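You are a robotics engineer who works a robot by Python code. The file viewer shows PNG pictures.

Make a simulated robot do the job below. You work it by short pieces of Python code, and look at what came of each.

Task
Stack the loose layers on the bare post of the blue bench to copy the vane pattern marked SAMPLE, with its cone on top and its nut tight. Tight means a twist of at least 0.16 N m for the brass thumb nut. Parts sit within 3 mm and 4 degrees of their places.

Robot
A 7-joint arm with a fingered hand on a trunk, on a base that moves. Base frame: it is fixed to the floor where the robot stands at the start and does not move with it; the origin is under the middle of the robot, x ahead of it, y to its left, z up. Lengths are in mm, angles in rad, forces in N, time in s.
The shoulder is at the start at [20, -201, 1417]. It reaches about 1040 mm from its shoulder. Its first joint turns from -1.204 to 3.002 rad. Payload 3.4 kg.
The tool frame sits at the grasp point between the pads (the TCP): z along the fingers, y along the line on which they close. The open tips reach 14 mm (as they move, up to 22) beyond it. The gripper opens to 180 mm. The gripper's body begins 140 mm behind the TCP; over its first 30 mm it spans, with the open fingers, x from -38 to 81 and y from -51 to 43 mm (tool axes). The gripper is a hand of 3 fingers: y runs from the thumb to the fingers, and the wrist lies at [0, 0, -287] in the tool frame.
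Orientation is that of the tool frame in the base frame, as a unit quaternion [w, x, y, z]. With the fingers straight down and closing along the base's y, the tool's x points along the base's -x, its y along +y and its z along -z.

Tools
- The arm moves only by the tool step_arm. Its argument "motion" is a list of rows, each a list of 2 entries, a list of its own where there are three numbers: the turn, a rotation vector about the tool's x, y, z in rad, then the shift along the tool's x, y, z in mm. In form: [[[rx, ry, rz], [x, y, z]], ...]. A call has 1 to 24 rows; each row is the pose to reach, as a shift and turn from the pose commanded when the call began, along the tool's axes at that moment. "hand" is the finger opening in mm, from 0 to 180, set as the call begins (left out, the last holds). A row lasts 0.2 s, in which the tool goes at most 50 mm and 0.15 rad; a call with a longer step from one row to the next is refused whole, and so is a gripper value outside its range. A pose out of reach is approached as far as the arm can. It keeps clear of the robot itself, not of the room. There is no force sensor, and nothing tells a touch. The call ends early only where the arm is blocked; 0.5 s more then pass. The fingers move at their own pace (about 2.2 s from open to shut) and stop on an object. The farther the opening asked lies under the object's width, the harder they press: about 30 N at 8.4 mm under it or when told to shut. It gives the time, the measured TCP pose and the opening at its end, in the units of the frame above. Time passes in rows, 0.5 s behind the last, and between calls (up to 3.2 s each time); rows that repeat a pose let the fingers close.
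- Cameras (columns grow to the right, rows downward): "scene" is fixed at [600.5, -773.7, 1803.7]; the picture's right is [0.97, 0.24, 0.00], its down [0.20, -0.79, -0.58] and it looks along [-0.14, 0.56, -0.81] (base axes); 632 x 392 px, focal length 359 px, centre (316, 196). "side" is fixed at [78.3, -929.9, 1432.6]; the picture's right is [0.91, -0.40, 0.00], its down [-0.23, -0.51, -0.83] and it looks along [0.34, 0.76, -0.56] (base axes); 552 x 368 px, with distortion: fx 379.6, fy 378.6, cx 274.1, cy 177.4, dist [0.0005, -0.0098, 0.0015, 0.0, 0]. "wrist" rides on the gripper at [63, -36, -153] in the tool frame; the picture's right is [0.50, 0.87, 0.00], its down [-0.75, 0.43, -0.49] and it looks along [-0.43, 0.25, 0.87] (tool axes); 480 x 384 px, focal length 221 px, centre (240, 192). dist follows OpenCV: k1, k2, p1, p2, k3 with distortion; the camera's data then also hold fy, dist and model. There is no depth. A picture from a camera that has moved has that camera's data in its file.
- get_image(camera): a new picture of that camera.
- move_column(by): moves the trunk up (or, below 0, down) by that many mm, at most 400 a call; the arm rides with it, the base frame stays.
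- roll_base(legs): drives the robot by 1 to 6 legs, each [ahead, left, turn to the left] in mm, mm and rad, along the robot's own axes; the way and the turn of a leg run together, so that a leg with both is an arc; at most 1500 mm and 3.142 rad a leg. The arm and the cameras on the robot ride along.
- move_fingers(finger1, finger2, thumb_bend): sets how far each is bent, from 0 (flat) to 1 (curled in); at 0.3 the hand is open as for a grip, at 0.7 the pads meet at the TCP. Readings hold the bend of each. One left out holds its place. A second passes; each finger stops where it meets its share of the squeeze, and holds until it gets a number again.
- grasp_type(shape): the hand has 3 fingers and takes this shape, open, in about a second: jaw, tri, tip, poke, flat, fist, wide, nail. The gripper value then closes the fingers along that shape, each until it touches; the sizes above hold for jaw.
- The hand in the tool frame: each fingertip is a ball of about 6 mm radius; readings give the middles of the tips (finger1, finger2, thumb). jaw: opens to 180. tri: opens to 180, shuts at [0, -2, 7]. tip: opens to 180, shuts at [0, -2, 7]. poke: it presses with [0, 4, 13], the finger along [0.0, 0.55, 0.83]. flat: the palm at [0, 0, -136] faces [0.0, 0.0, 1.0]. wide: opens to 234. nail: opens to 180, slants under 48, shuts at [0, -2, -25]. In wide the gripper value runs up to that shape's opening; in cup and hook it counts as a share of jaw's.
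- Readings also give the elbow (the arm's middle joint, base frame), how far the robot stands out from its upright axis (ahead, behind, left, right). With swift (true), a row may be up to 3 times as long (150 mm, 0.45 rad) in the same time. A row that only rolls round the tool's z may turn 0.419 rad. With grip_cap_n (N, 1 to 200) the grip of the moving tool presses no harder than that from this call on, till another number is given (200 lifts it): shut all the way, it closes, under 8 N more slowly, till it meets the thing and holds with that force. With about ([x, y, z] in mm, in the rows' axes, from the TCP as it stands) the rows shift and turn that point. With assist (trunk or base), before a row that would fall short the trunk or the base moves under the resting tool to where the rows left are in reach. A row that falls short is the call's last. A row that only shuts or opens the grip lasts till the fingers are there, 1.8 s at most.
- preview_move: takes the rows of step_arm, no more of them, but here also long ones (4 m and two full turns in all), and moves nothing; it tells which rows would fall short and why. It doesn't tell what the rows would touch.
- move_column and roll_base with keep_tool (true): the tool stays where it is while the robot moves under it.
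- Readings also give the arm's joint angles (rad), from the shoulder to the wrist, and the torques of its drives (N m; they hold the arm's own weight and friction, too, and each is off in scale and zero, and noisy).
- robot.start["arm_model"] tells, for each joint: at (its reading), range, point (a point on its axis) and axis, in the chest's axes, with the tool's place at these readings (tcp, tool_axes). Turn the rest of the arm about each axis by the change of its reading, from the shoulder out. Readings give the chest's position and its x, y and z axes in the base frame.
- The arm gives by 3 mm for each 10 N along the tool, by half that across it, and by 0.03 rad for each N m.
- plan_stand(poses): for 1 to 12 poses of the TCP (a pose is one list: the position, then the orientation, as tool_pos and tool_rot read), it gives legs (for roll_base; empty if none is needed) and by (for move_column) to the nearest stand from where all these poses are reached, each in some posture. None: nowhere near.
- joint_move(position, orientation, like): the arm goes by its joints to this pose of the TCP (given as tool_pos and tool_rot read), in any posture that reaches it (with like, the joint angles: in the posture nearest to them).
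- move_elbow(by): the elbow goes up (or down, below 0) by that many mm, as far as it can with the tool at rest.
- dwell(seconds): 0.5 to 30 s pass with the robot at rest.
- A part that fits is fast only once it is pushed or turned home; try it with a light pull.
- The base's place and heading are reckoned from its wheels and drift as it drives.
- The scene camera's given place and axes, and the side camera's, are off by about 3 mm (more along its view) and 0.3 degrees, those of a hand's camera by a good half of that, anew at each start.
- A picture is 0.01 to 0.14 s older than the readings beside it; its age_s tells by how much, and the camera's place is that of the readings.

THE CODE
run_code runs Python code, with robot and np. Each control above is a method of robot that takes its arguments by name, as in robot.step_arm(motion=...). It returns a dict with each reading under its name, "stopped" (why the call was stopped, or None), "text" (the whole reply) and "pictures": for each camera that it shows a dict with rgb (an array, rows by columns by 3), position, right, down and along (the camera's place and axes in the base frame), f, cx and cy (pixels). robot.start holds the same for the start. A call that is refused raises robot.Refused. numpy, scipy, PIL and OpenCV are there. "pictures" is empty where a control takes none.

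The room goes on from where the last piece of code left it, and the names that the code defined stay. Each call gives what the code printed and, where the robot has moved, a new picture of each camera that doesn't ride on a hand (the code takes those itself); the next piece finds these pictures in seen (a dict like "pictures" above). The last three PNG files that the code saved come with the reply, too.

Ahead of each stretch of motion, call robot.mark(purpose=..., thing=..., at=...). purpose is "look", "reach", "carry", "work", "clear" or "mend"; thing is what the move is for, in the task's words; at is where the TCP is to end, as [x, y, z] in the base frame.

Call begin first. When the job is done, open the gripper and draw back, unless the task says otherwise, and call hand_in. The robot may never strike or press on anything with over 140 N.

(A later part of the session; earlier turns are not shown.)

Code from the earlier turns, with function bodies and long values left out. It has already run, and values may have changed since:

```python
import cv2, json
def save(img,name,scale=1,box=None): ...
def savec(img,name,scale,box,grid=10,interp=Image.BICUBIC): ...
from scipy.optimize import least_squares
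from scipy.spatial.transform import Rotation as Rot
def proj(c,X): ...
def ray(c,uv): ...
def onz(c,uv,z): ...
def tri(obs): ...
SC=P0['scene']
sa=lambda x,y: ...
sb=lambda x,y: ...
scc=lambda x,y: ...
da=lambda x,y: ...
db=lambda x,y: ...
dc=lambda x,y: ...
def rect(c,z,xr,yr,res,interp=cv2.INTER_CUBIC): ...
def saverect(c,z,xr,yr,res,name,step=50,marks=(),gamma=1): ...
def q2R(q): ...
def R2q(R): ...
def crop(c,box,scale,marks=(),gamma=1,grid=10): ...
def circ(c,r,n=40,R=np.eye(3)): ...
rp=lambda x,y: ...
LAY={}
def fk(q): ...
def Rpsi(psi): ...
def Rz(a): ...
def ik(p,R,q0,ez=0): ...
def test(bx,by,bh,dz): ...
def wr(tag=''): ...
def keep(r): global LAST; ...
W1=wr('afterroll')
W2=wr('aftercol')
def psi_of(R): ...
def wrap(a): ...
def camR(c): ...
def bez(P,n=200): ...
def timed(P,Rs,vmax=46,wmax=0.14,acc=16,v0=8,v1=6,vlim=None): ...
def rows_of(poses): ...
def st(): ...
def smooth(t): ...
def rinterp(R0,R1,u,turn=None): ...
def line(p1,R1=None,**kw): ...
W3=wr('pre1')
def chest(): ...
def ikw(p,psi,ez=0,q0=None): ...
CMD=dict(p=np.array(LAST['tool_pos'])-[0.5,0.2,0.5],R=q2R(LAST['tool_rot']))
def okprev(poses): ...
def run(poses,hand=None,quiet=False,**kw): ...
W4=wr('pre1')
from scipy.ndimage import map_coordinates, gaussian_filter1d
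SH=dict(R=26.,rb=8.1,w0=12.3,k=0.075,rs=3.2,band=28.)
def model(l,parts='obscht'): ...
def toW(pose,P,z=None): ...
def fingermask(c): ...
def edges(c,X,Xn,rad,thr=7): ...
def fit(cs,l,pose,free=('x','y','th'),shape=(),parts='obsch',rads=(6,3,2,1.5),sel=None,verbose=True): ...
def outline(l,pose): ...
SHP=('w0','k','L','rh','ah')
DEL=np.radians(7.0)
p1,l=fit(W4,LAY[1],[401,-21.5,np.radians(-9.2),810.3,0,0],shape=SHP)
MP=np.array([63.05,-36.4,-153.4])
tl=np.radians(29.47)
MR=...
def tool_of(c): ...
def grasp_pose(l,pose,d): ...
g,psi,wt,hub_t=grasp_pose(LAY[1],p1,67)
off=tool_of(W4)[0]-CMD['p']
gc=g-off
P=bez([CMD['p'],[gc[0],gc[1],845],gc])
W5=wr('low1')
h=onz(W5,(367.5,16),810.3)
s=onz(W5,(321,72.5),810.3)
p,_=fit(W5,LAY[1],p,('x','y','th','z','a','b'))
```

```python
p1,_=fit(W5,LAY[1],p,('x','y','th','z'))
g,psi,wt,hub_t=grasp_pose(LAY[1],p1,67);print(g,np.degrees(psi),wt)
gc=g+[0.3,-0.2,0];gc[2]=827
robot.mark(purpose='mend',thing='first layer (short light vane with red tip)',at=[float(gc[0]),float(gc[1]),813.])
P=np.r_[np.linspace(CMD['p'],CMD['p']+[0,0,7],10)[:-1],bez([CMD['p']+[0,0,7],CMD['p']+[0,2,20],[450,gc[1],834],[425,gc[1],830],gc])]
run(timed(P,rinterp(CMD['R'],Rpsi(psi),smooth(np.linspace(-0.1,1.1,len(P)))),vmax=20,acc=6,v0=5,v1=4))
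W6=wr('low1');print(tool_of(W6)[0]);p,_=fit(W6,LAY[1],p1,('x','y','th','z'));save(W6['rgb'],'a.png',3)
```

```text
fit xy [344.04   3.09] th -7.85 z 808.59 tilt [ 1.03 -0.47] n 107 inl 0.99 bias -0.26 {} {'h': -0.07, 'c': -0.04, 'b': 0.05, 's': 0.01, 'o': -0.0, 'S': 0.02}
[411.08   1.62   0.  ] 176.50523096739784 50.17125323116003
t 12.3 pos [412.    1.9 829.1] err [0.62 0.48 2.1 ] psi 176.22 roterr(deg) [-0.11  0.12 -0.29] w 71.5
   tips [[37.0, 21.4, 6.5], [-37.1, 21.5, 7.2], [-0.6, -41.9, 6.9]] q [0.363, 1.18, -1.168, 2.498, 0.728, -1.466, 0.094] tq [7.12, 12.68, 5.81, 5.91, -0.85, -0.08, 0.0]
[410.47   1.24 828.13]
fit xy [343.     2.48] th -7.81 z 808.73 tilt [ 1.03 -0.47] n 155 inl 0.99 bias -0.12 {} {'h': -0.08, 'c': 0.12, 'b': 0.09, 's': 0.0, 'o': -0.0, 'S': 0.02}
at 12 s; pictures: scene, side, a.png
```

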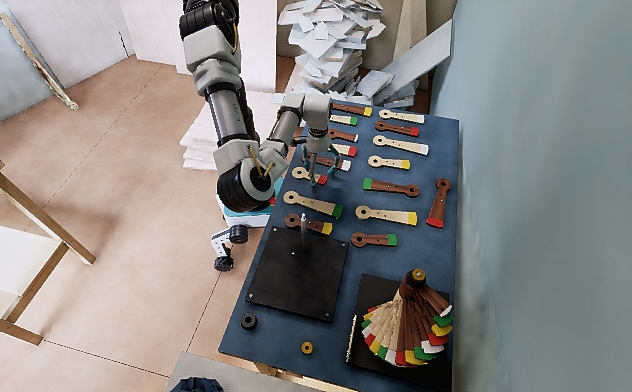

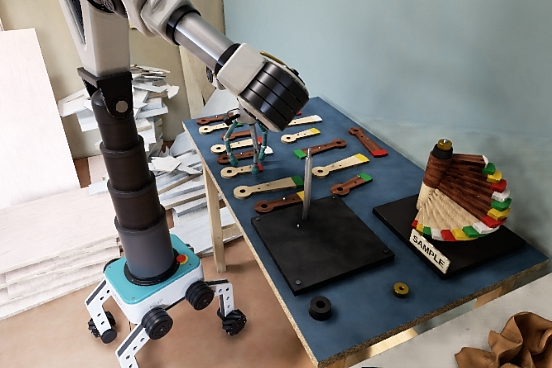

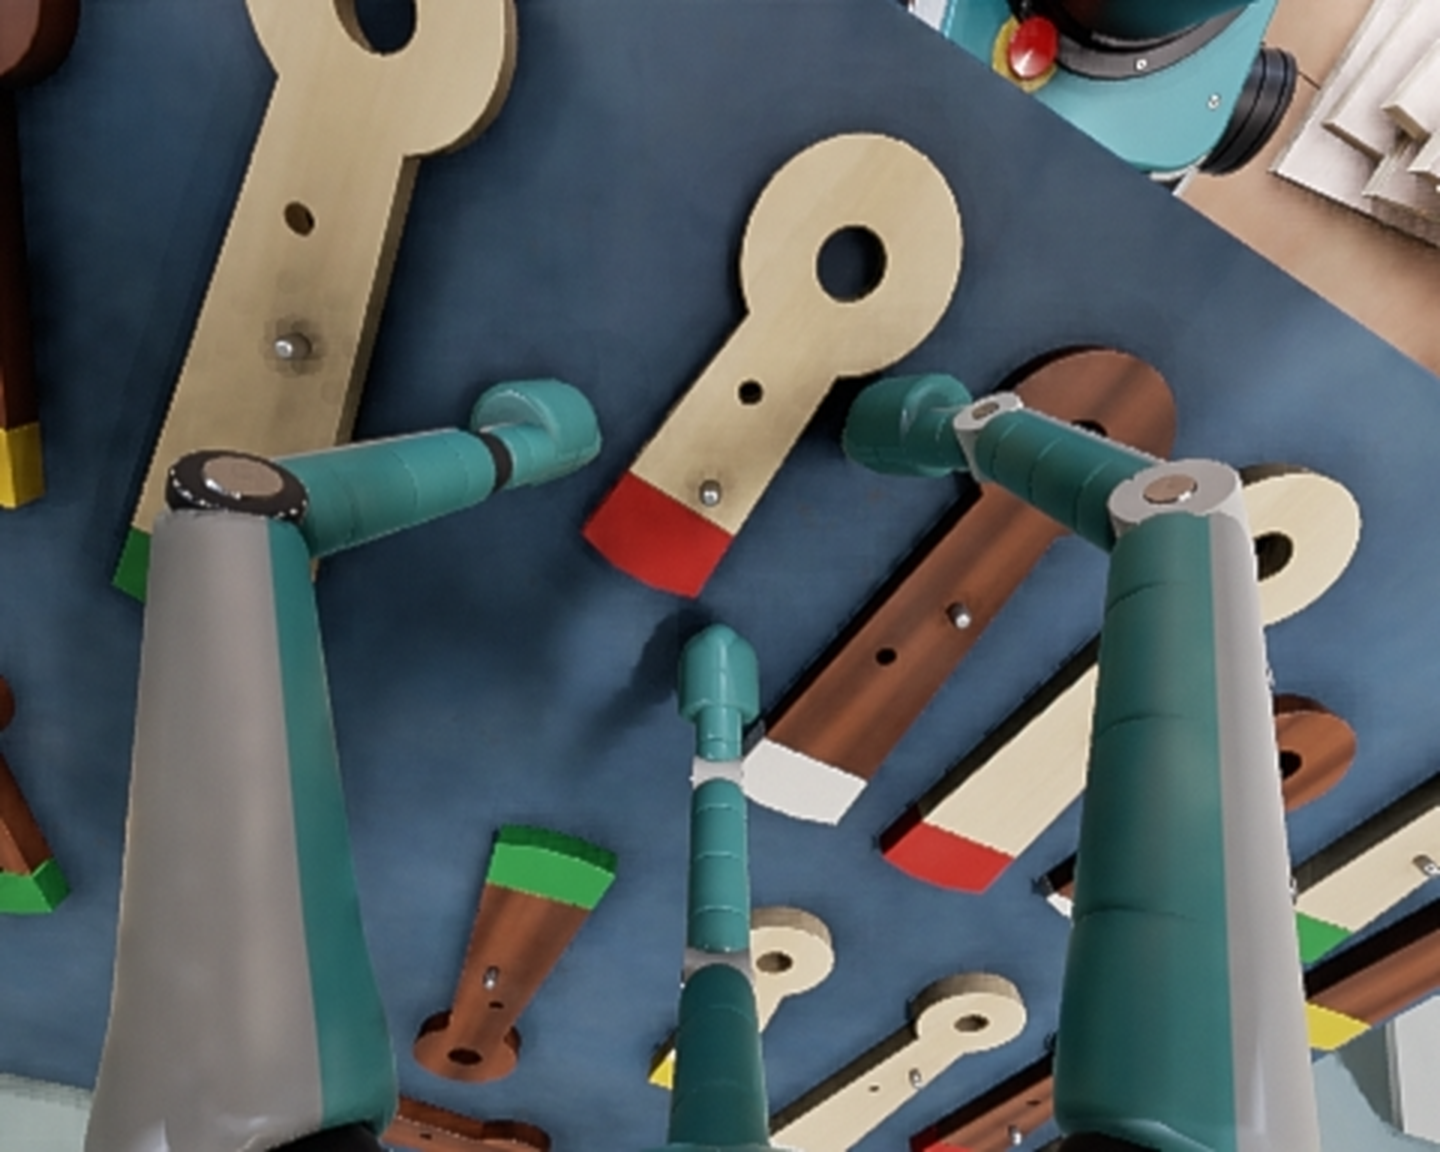

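```python
CMD['p']=CMD['p']+[0,0,1.3]
run(line([CMD['p'][0]-0.5,CMD['p'][1],813.3],vmax=7,acc=3,v0=5,v1=2))
W7=wr('low1');print(tool_of(W7)[0]);p[4:]=0;p1,_=fit(W7,LAY[1],p,('x','y','th','z'));save(W7['rgb'],'a.png',3)
def intool(c,pose):
    t,R=tool_of(c);Rl=Rz(pose[2])@Rot.from_rotvec([pose[4],pose[5],0]).as_matrix()
    return R.T@(np.array([pose[0],pose[1],pose[3]])-t),R.T@Rl
print(intool(W7,p1))
```

```text
t 13.2 pos [410.1   0.9 814.7] err [-0.78 -0.52  1.4 ] psi 176.22 roterr(deg) [-0.11  0.12 -0.29] w 71.4
   tips [[36.7, 21.7, 7.0], [-37.0, 20.3, 6.7], [-0.6, -41.9, 6.9]] q [0.347, 1.166, -1.18, 2.466, 0.702, -1.445, 0.087] tq [6.3, 11.76, 5.47, 4.55, -0.79, 0.15, -0.06]
[411.72   2.09 814.64]
fit xy [344.66   3.22] th -7.72 z 809.33 tilt [0. 0.] n 149 inl 1.00 bias -0.16 {} {'h': -0.03, 'c': 0.06, 'b': 0.11, 's': -0.06, 'o': 0.02, 'S': -0.02}
(array([66.99, -3.18,  5.41]), array([[-1.  , -0.07,  0.  ],
       [-0.07,  1.  , -0.  ],
       [-0.  , -0.  , -1.  ]]))
at 13 s; pictures: scene, side, a.png
```

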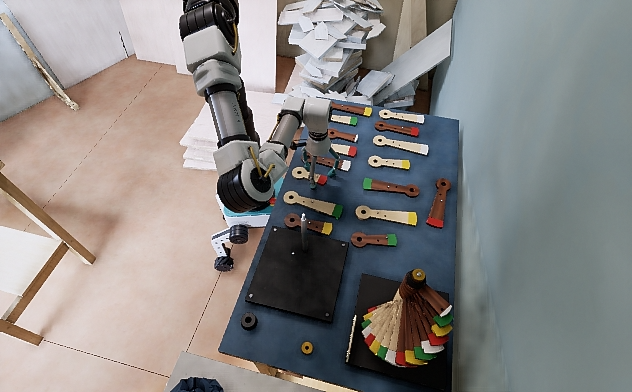

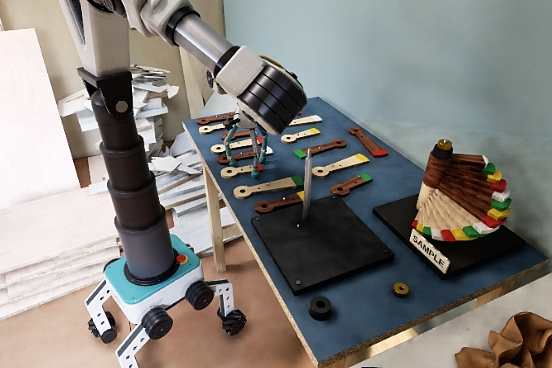

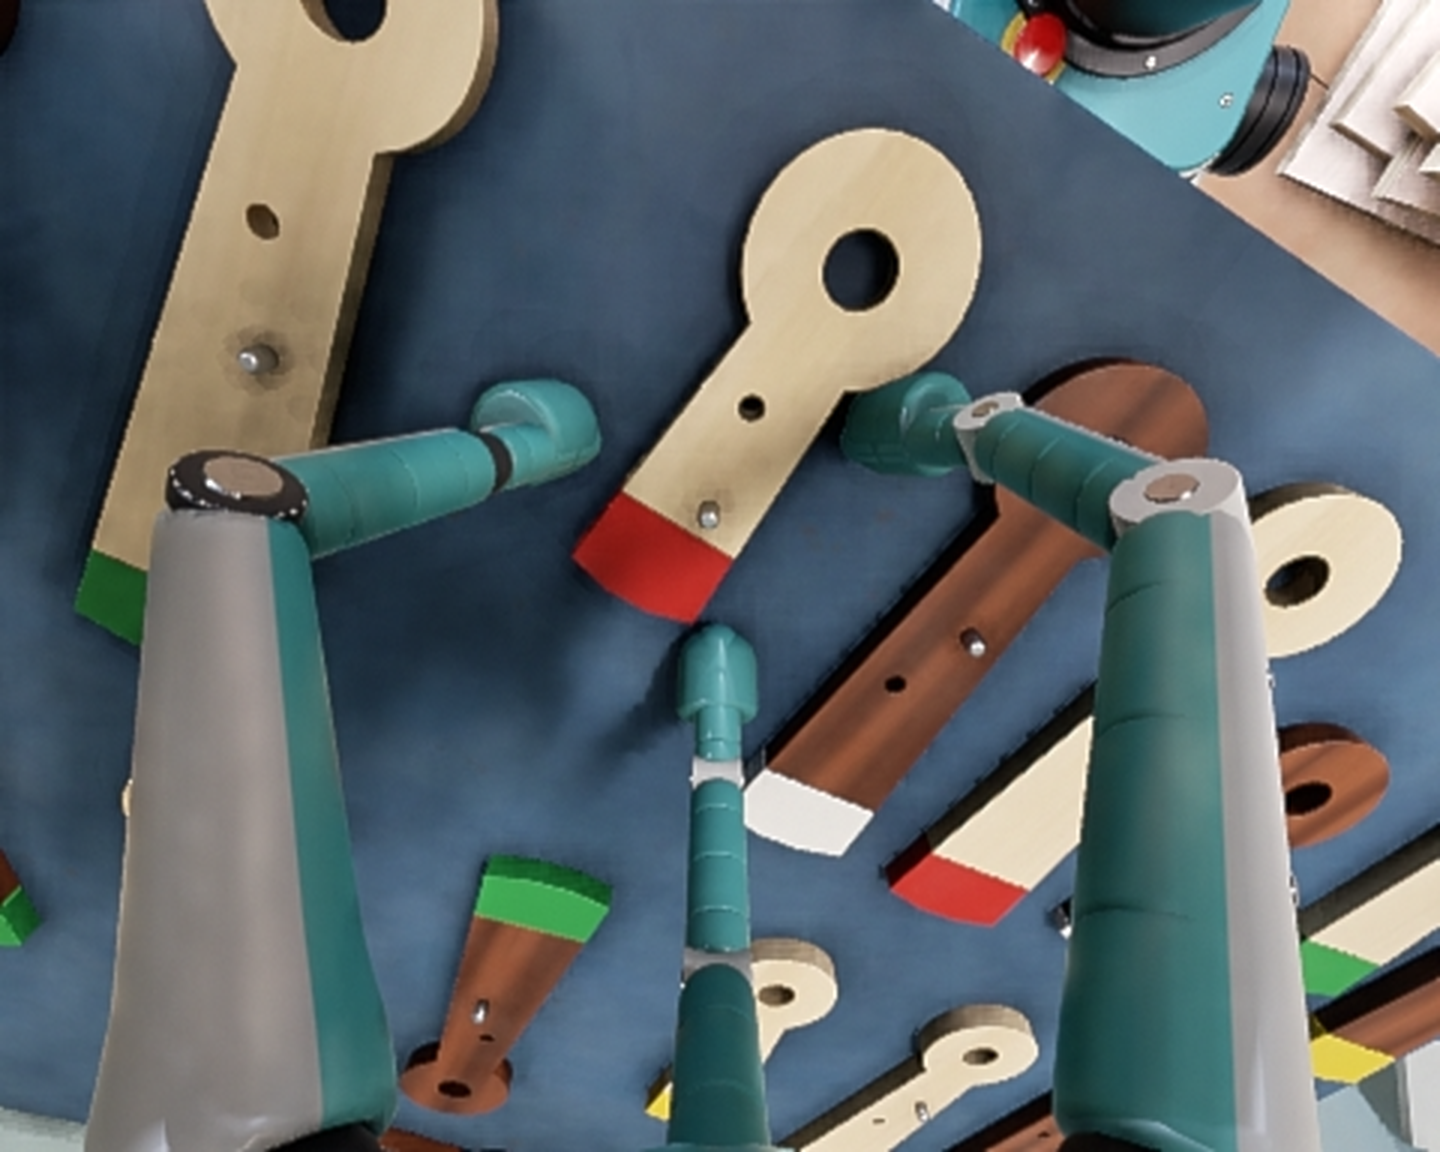

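```python
robot.mark(purpose='reach',thing='first layer (short light vane with red tip)',at=[411.,1.,814.])
run([(CMD['p']+[0,0,0.5],CMD['R'])],hand=42)
W8=wr('grip1');print(tool_of(W8)[0]);p,_=fit(W8,LAY[1],p1,('x','y','th','z'));print(intool(W8,p));p,_=fit(W8,LAY[1],p,('x','y','th','z','a','b'));save(W8['rgb'],'a.png',3)
print(LAST['bend'])
```

```text
t 14.3 pos [409.7   0.1 813.5] err [-1.18 -1.32 -0.3 ] psi 176.22 roterr(deg) [-0.23  0.12 -0.29] w 38.7
   tips [[4.0, 13.1, 1.6], [-5.1, 14.0, 1.3], [0.0, -26.4, 6.5]] q [0.344, 1.168, -1.182, 2.466, 0.698, -1.443, 0.087] tq [7.27, 11.41, 5.6, 5.34, -0.95, 0.01, -0.04]
[409.3   -0.14 813.75]
fit xy [343.67   1.3 ] th -7.99 z 811.33 tilt [0. 0.] n 129 inl 0.88 bias -0.03 {} {'h': 0.05, 'c': 0.35, 'b': 0.28, 's': -0.2, 'o': -0.12, 'S': -0.04}
(array([65.59, -2.8 ,  2.49]), array([[-1.  , -0.07,  0.  ],
       [-0.07,  1.  , -0.  ],
       [-0.  , -0.  , -1.  ]]))
fit xy [343.63   1.16] th -7.75 z 810.89 tilt [ 4.44 -0.08] n 129 inl 0.98 bias -0.16 {} {'h': -0.09, 'c': 0.01, 'b': 0.11, 's': -0.02, 'o': -0.03, 'S': -0.0}
[0.69, 0.69, 0.6]
at 14 s; pictures: scene, side, a.png
```

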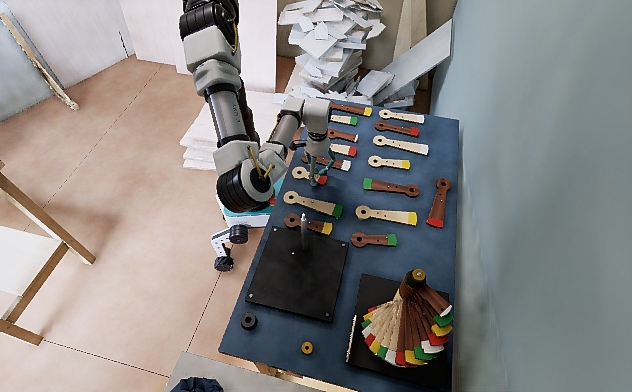

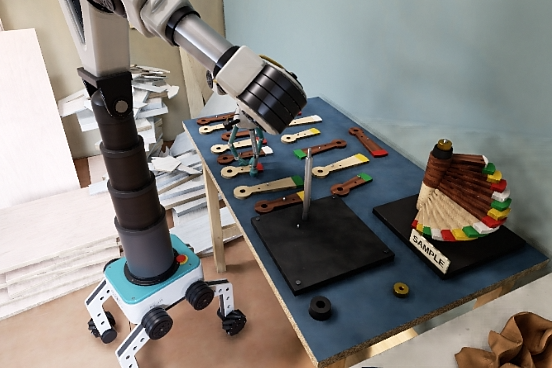

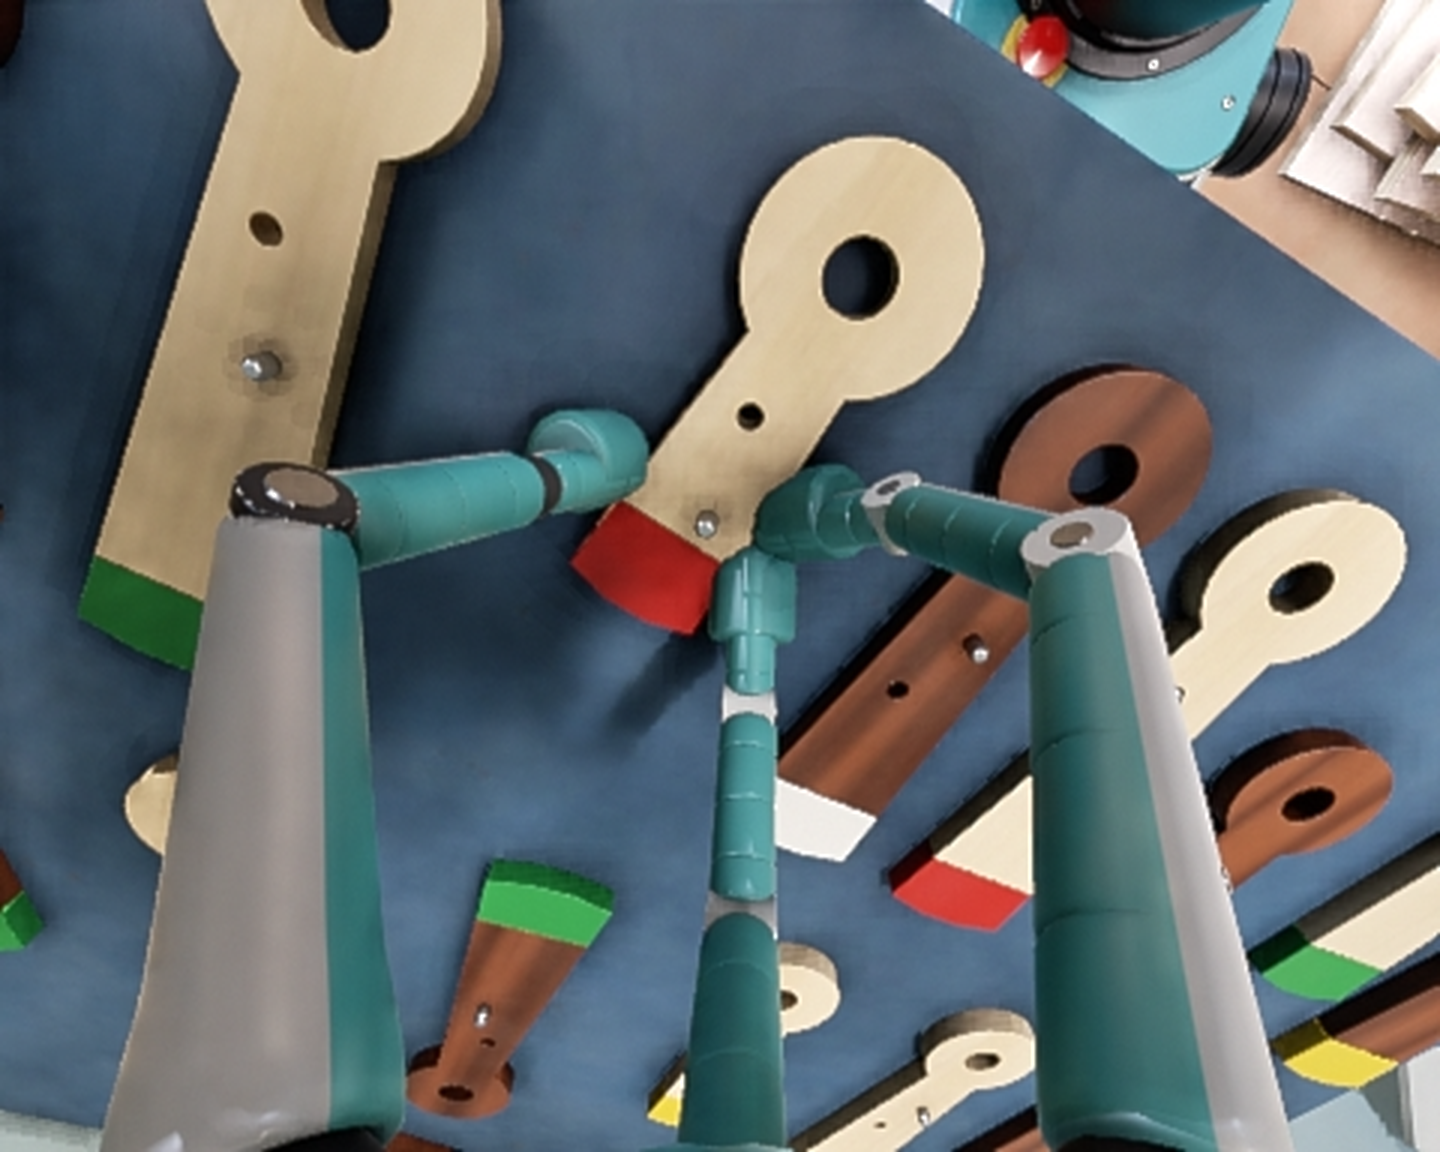

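```python
robot.mark(purpose='mend',thing='first layer (short light vane with red tip)',at=[410.,1.,814.])
run([(CMD['p']+[0,0,0.3],CMD['R'])],hand=64,grip_cap_n=15)
W9=wr('reopen');p,_=fit(W9,LAY[1],p1,('x','y','th','z'));print(intool(W9,p)[0],LAST['bend'])
save(W9['rgb'],'a.png',3)
```

```text
t 16.0 pos [409.9   3.2 814.7] err [-0.98  1.78  0.6 ] psi 176.22 roterr(deg) [-0.11  0.   -0.29] w 62.8
   tips [[32.4, 19.6, 6.5], [-31.0, 18.7, 7.4], [0.3, -40.1, 7.4]] q [0.346, 1.168, -1.182, 2.468, 0.698, -1.443, 0.089] tq [6.32, 12.56, 5.11, 4.83, -0.69, -0.04, -0.02]
fit xy [342.98   2.1 ] th -8.03 z 809.84 tilt [0. 0.] n 148 inl 0.98 bias -0.14 {} {'h': -0.01, 'c': 0.05, 'b': 0.13, 's': -0.02, 'o': 0.0, 'S': -0.02}
[65.53 -3.34  5.43] [0.57, 0.57, 0.55]
at 16 s; pictures: scene, side, a.png
```

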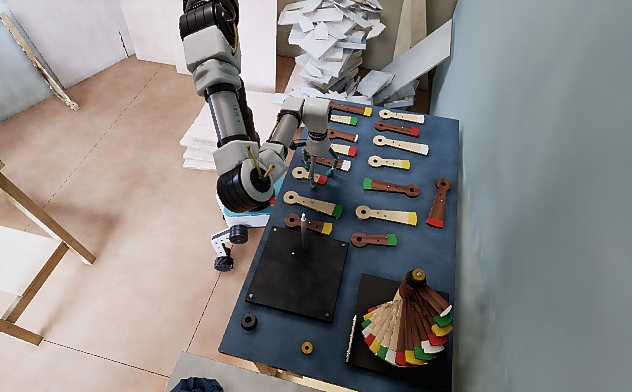

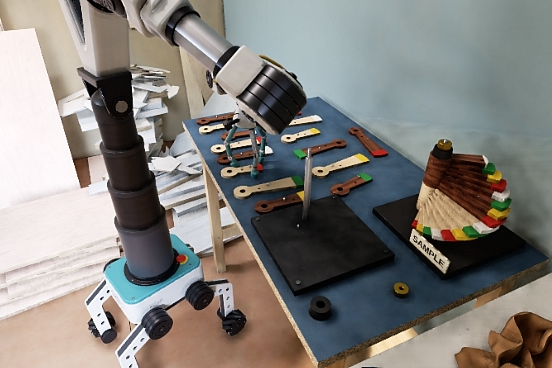

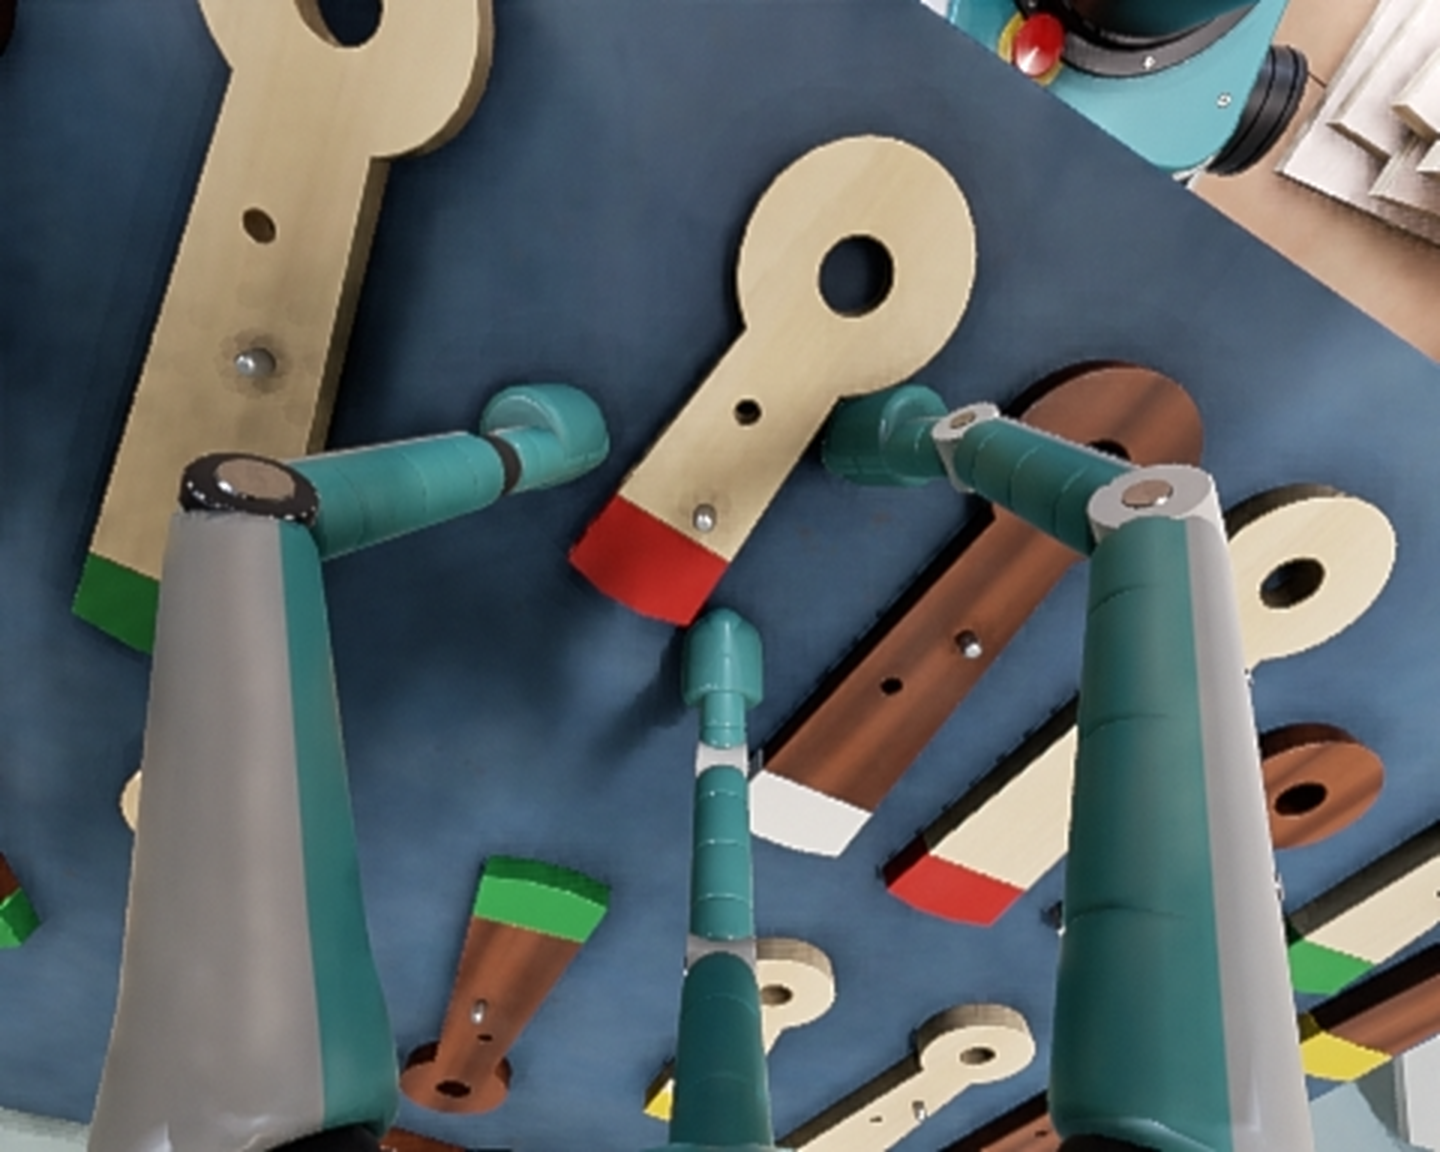

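```python
r=keep(robot.move_fingers(finger1=0.605,finger2=0.605,thumb_bend=0.615));st();print(LAST['bend'])
W10=wr('grip1b');p,_=fit(W10,LAY[1],p,('x','y','th','z','a','b'));print(intool(W10,p)[0])
save(W10['rgb'],'a.png',3)
```

```text
t 17.5 pos [410.    2.5 814.4] err [-0.88  1.08  0.3 ] psi 176.22 roterr(deg) [-0.11  0.12 -0.29] w 35.7
   tips [[28.0, 15.5, 5.6], [-28.6, 16.4, 5.6], [-0.4, -26.9, 6.8]] q [0.346, 1.166, -1.18, 2.464, 0.7, -1.443, 0.087] tq [7.08, 12.03, 5.51, 4.42, -0.57, 0.01, -0.05]
[0.59, 0.58, 0.6]
fit xy [345.65   4.69] th 23031.93 z 809.20 tilt [ 0.56 -0.04] n 133 inl 0.98 bias -0.17 {} {'h': -0.09, 'c': 0.03, 'b': 0.07, 's': 0.0, 'o': -0.01, 'S': 0.03}
[65.08 -0.69  4.82]
at 17 s; pictures: scene, side, a.png
```

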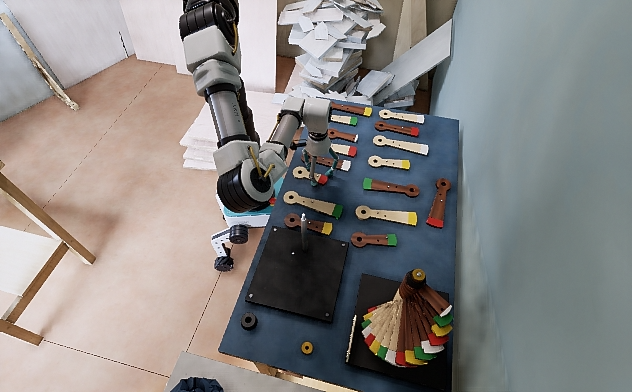

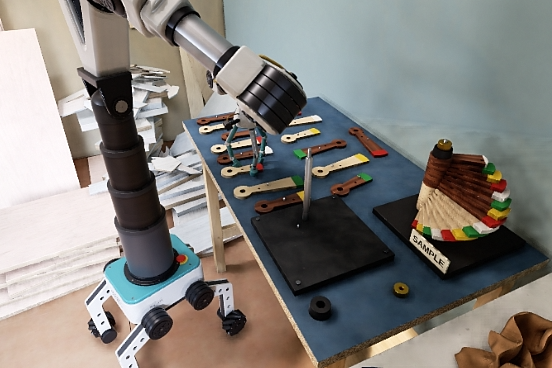

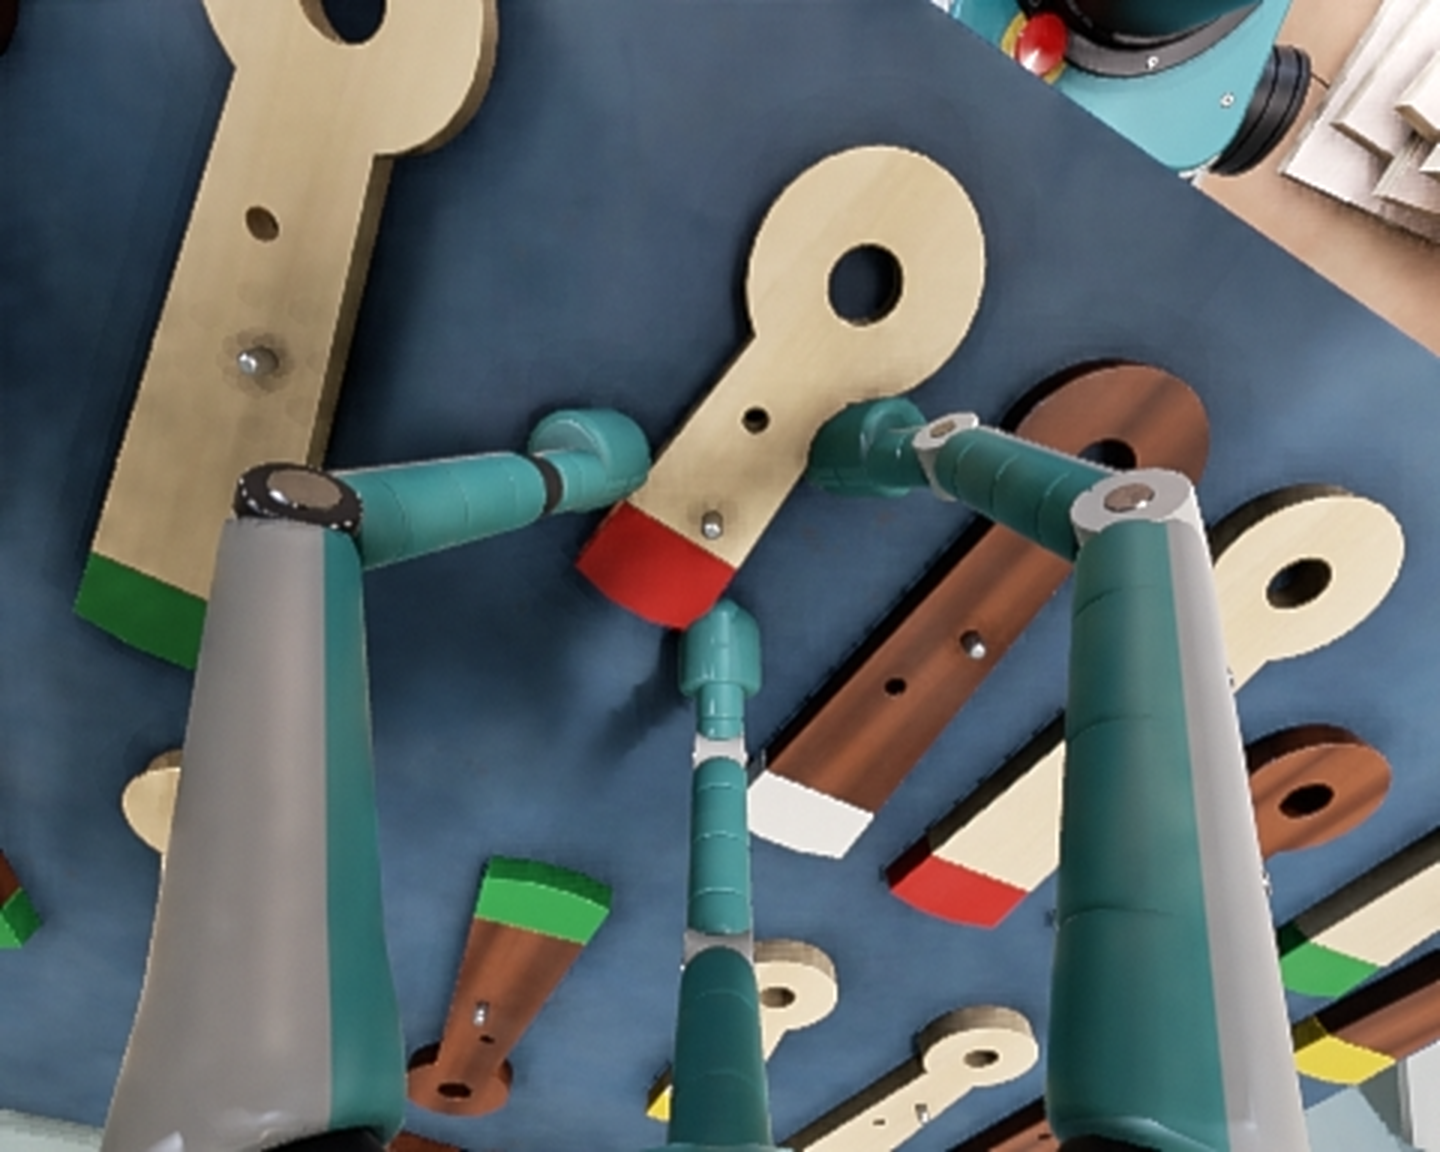

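```python
p[2]=wrap(p[2]);HELD=intool(W10,p)
post=np.array([445.5,-293.])
def postmarks(post,zb=814,zs=993,zt=1018): return [circ([*post,zb],7),circ([*post,zs],7),circ([*post,zt],4)]
crop(W2,(255,15,335,80),18,postmarks(post),gamma=0.6).save('a.png')
crop(W1,(255,15,335,80),18,postmarks(post),gamma=0.6).save('b.png')
sp=np.array([749.,-385.5])
mk=[]
for k in range(1,17):
    l=LAY[k];mk.append(outline(l,[*sp,np.radians(-142+7*(k-1)),815+10*k,0,0])[3])
crop(SC,(345,260,465,380),12,mk).save('c.png')
```

```text
at 17 s; pictures: a.png, b.png, c.png
```

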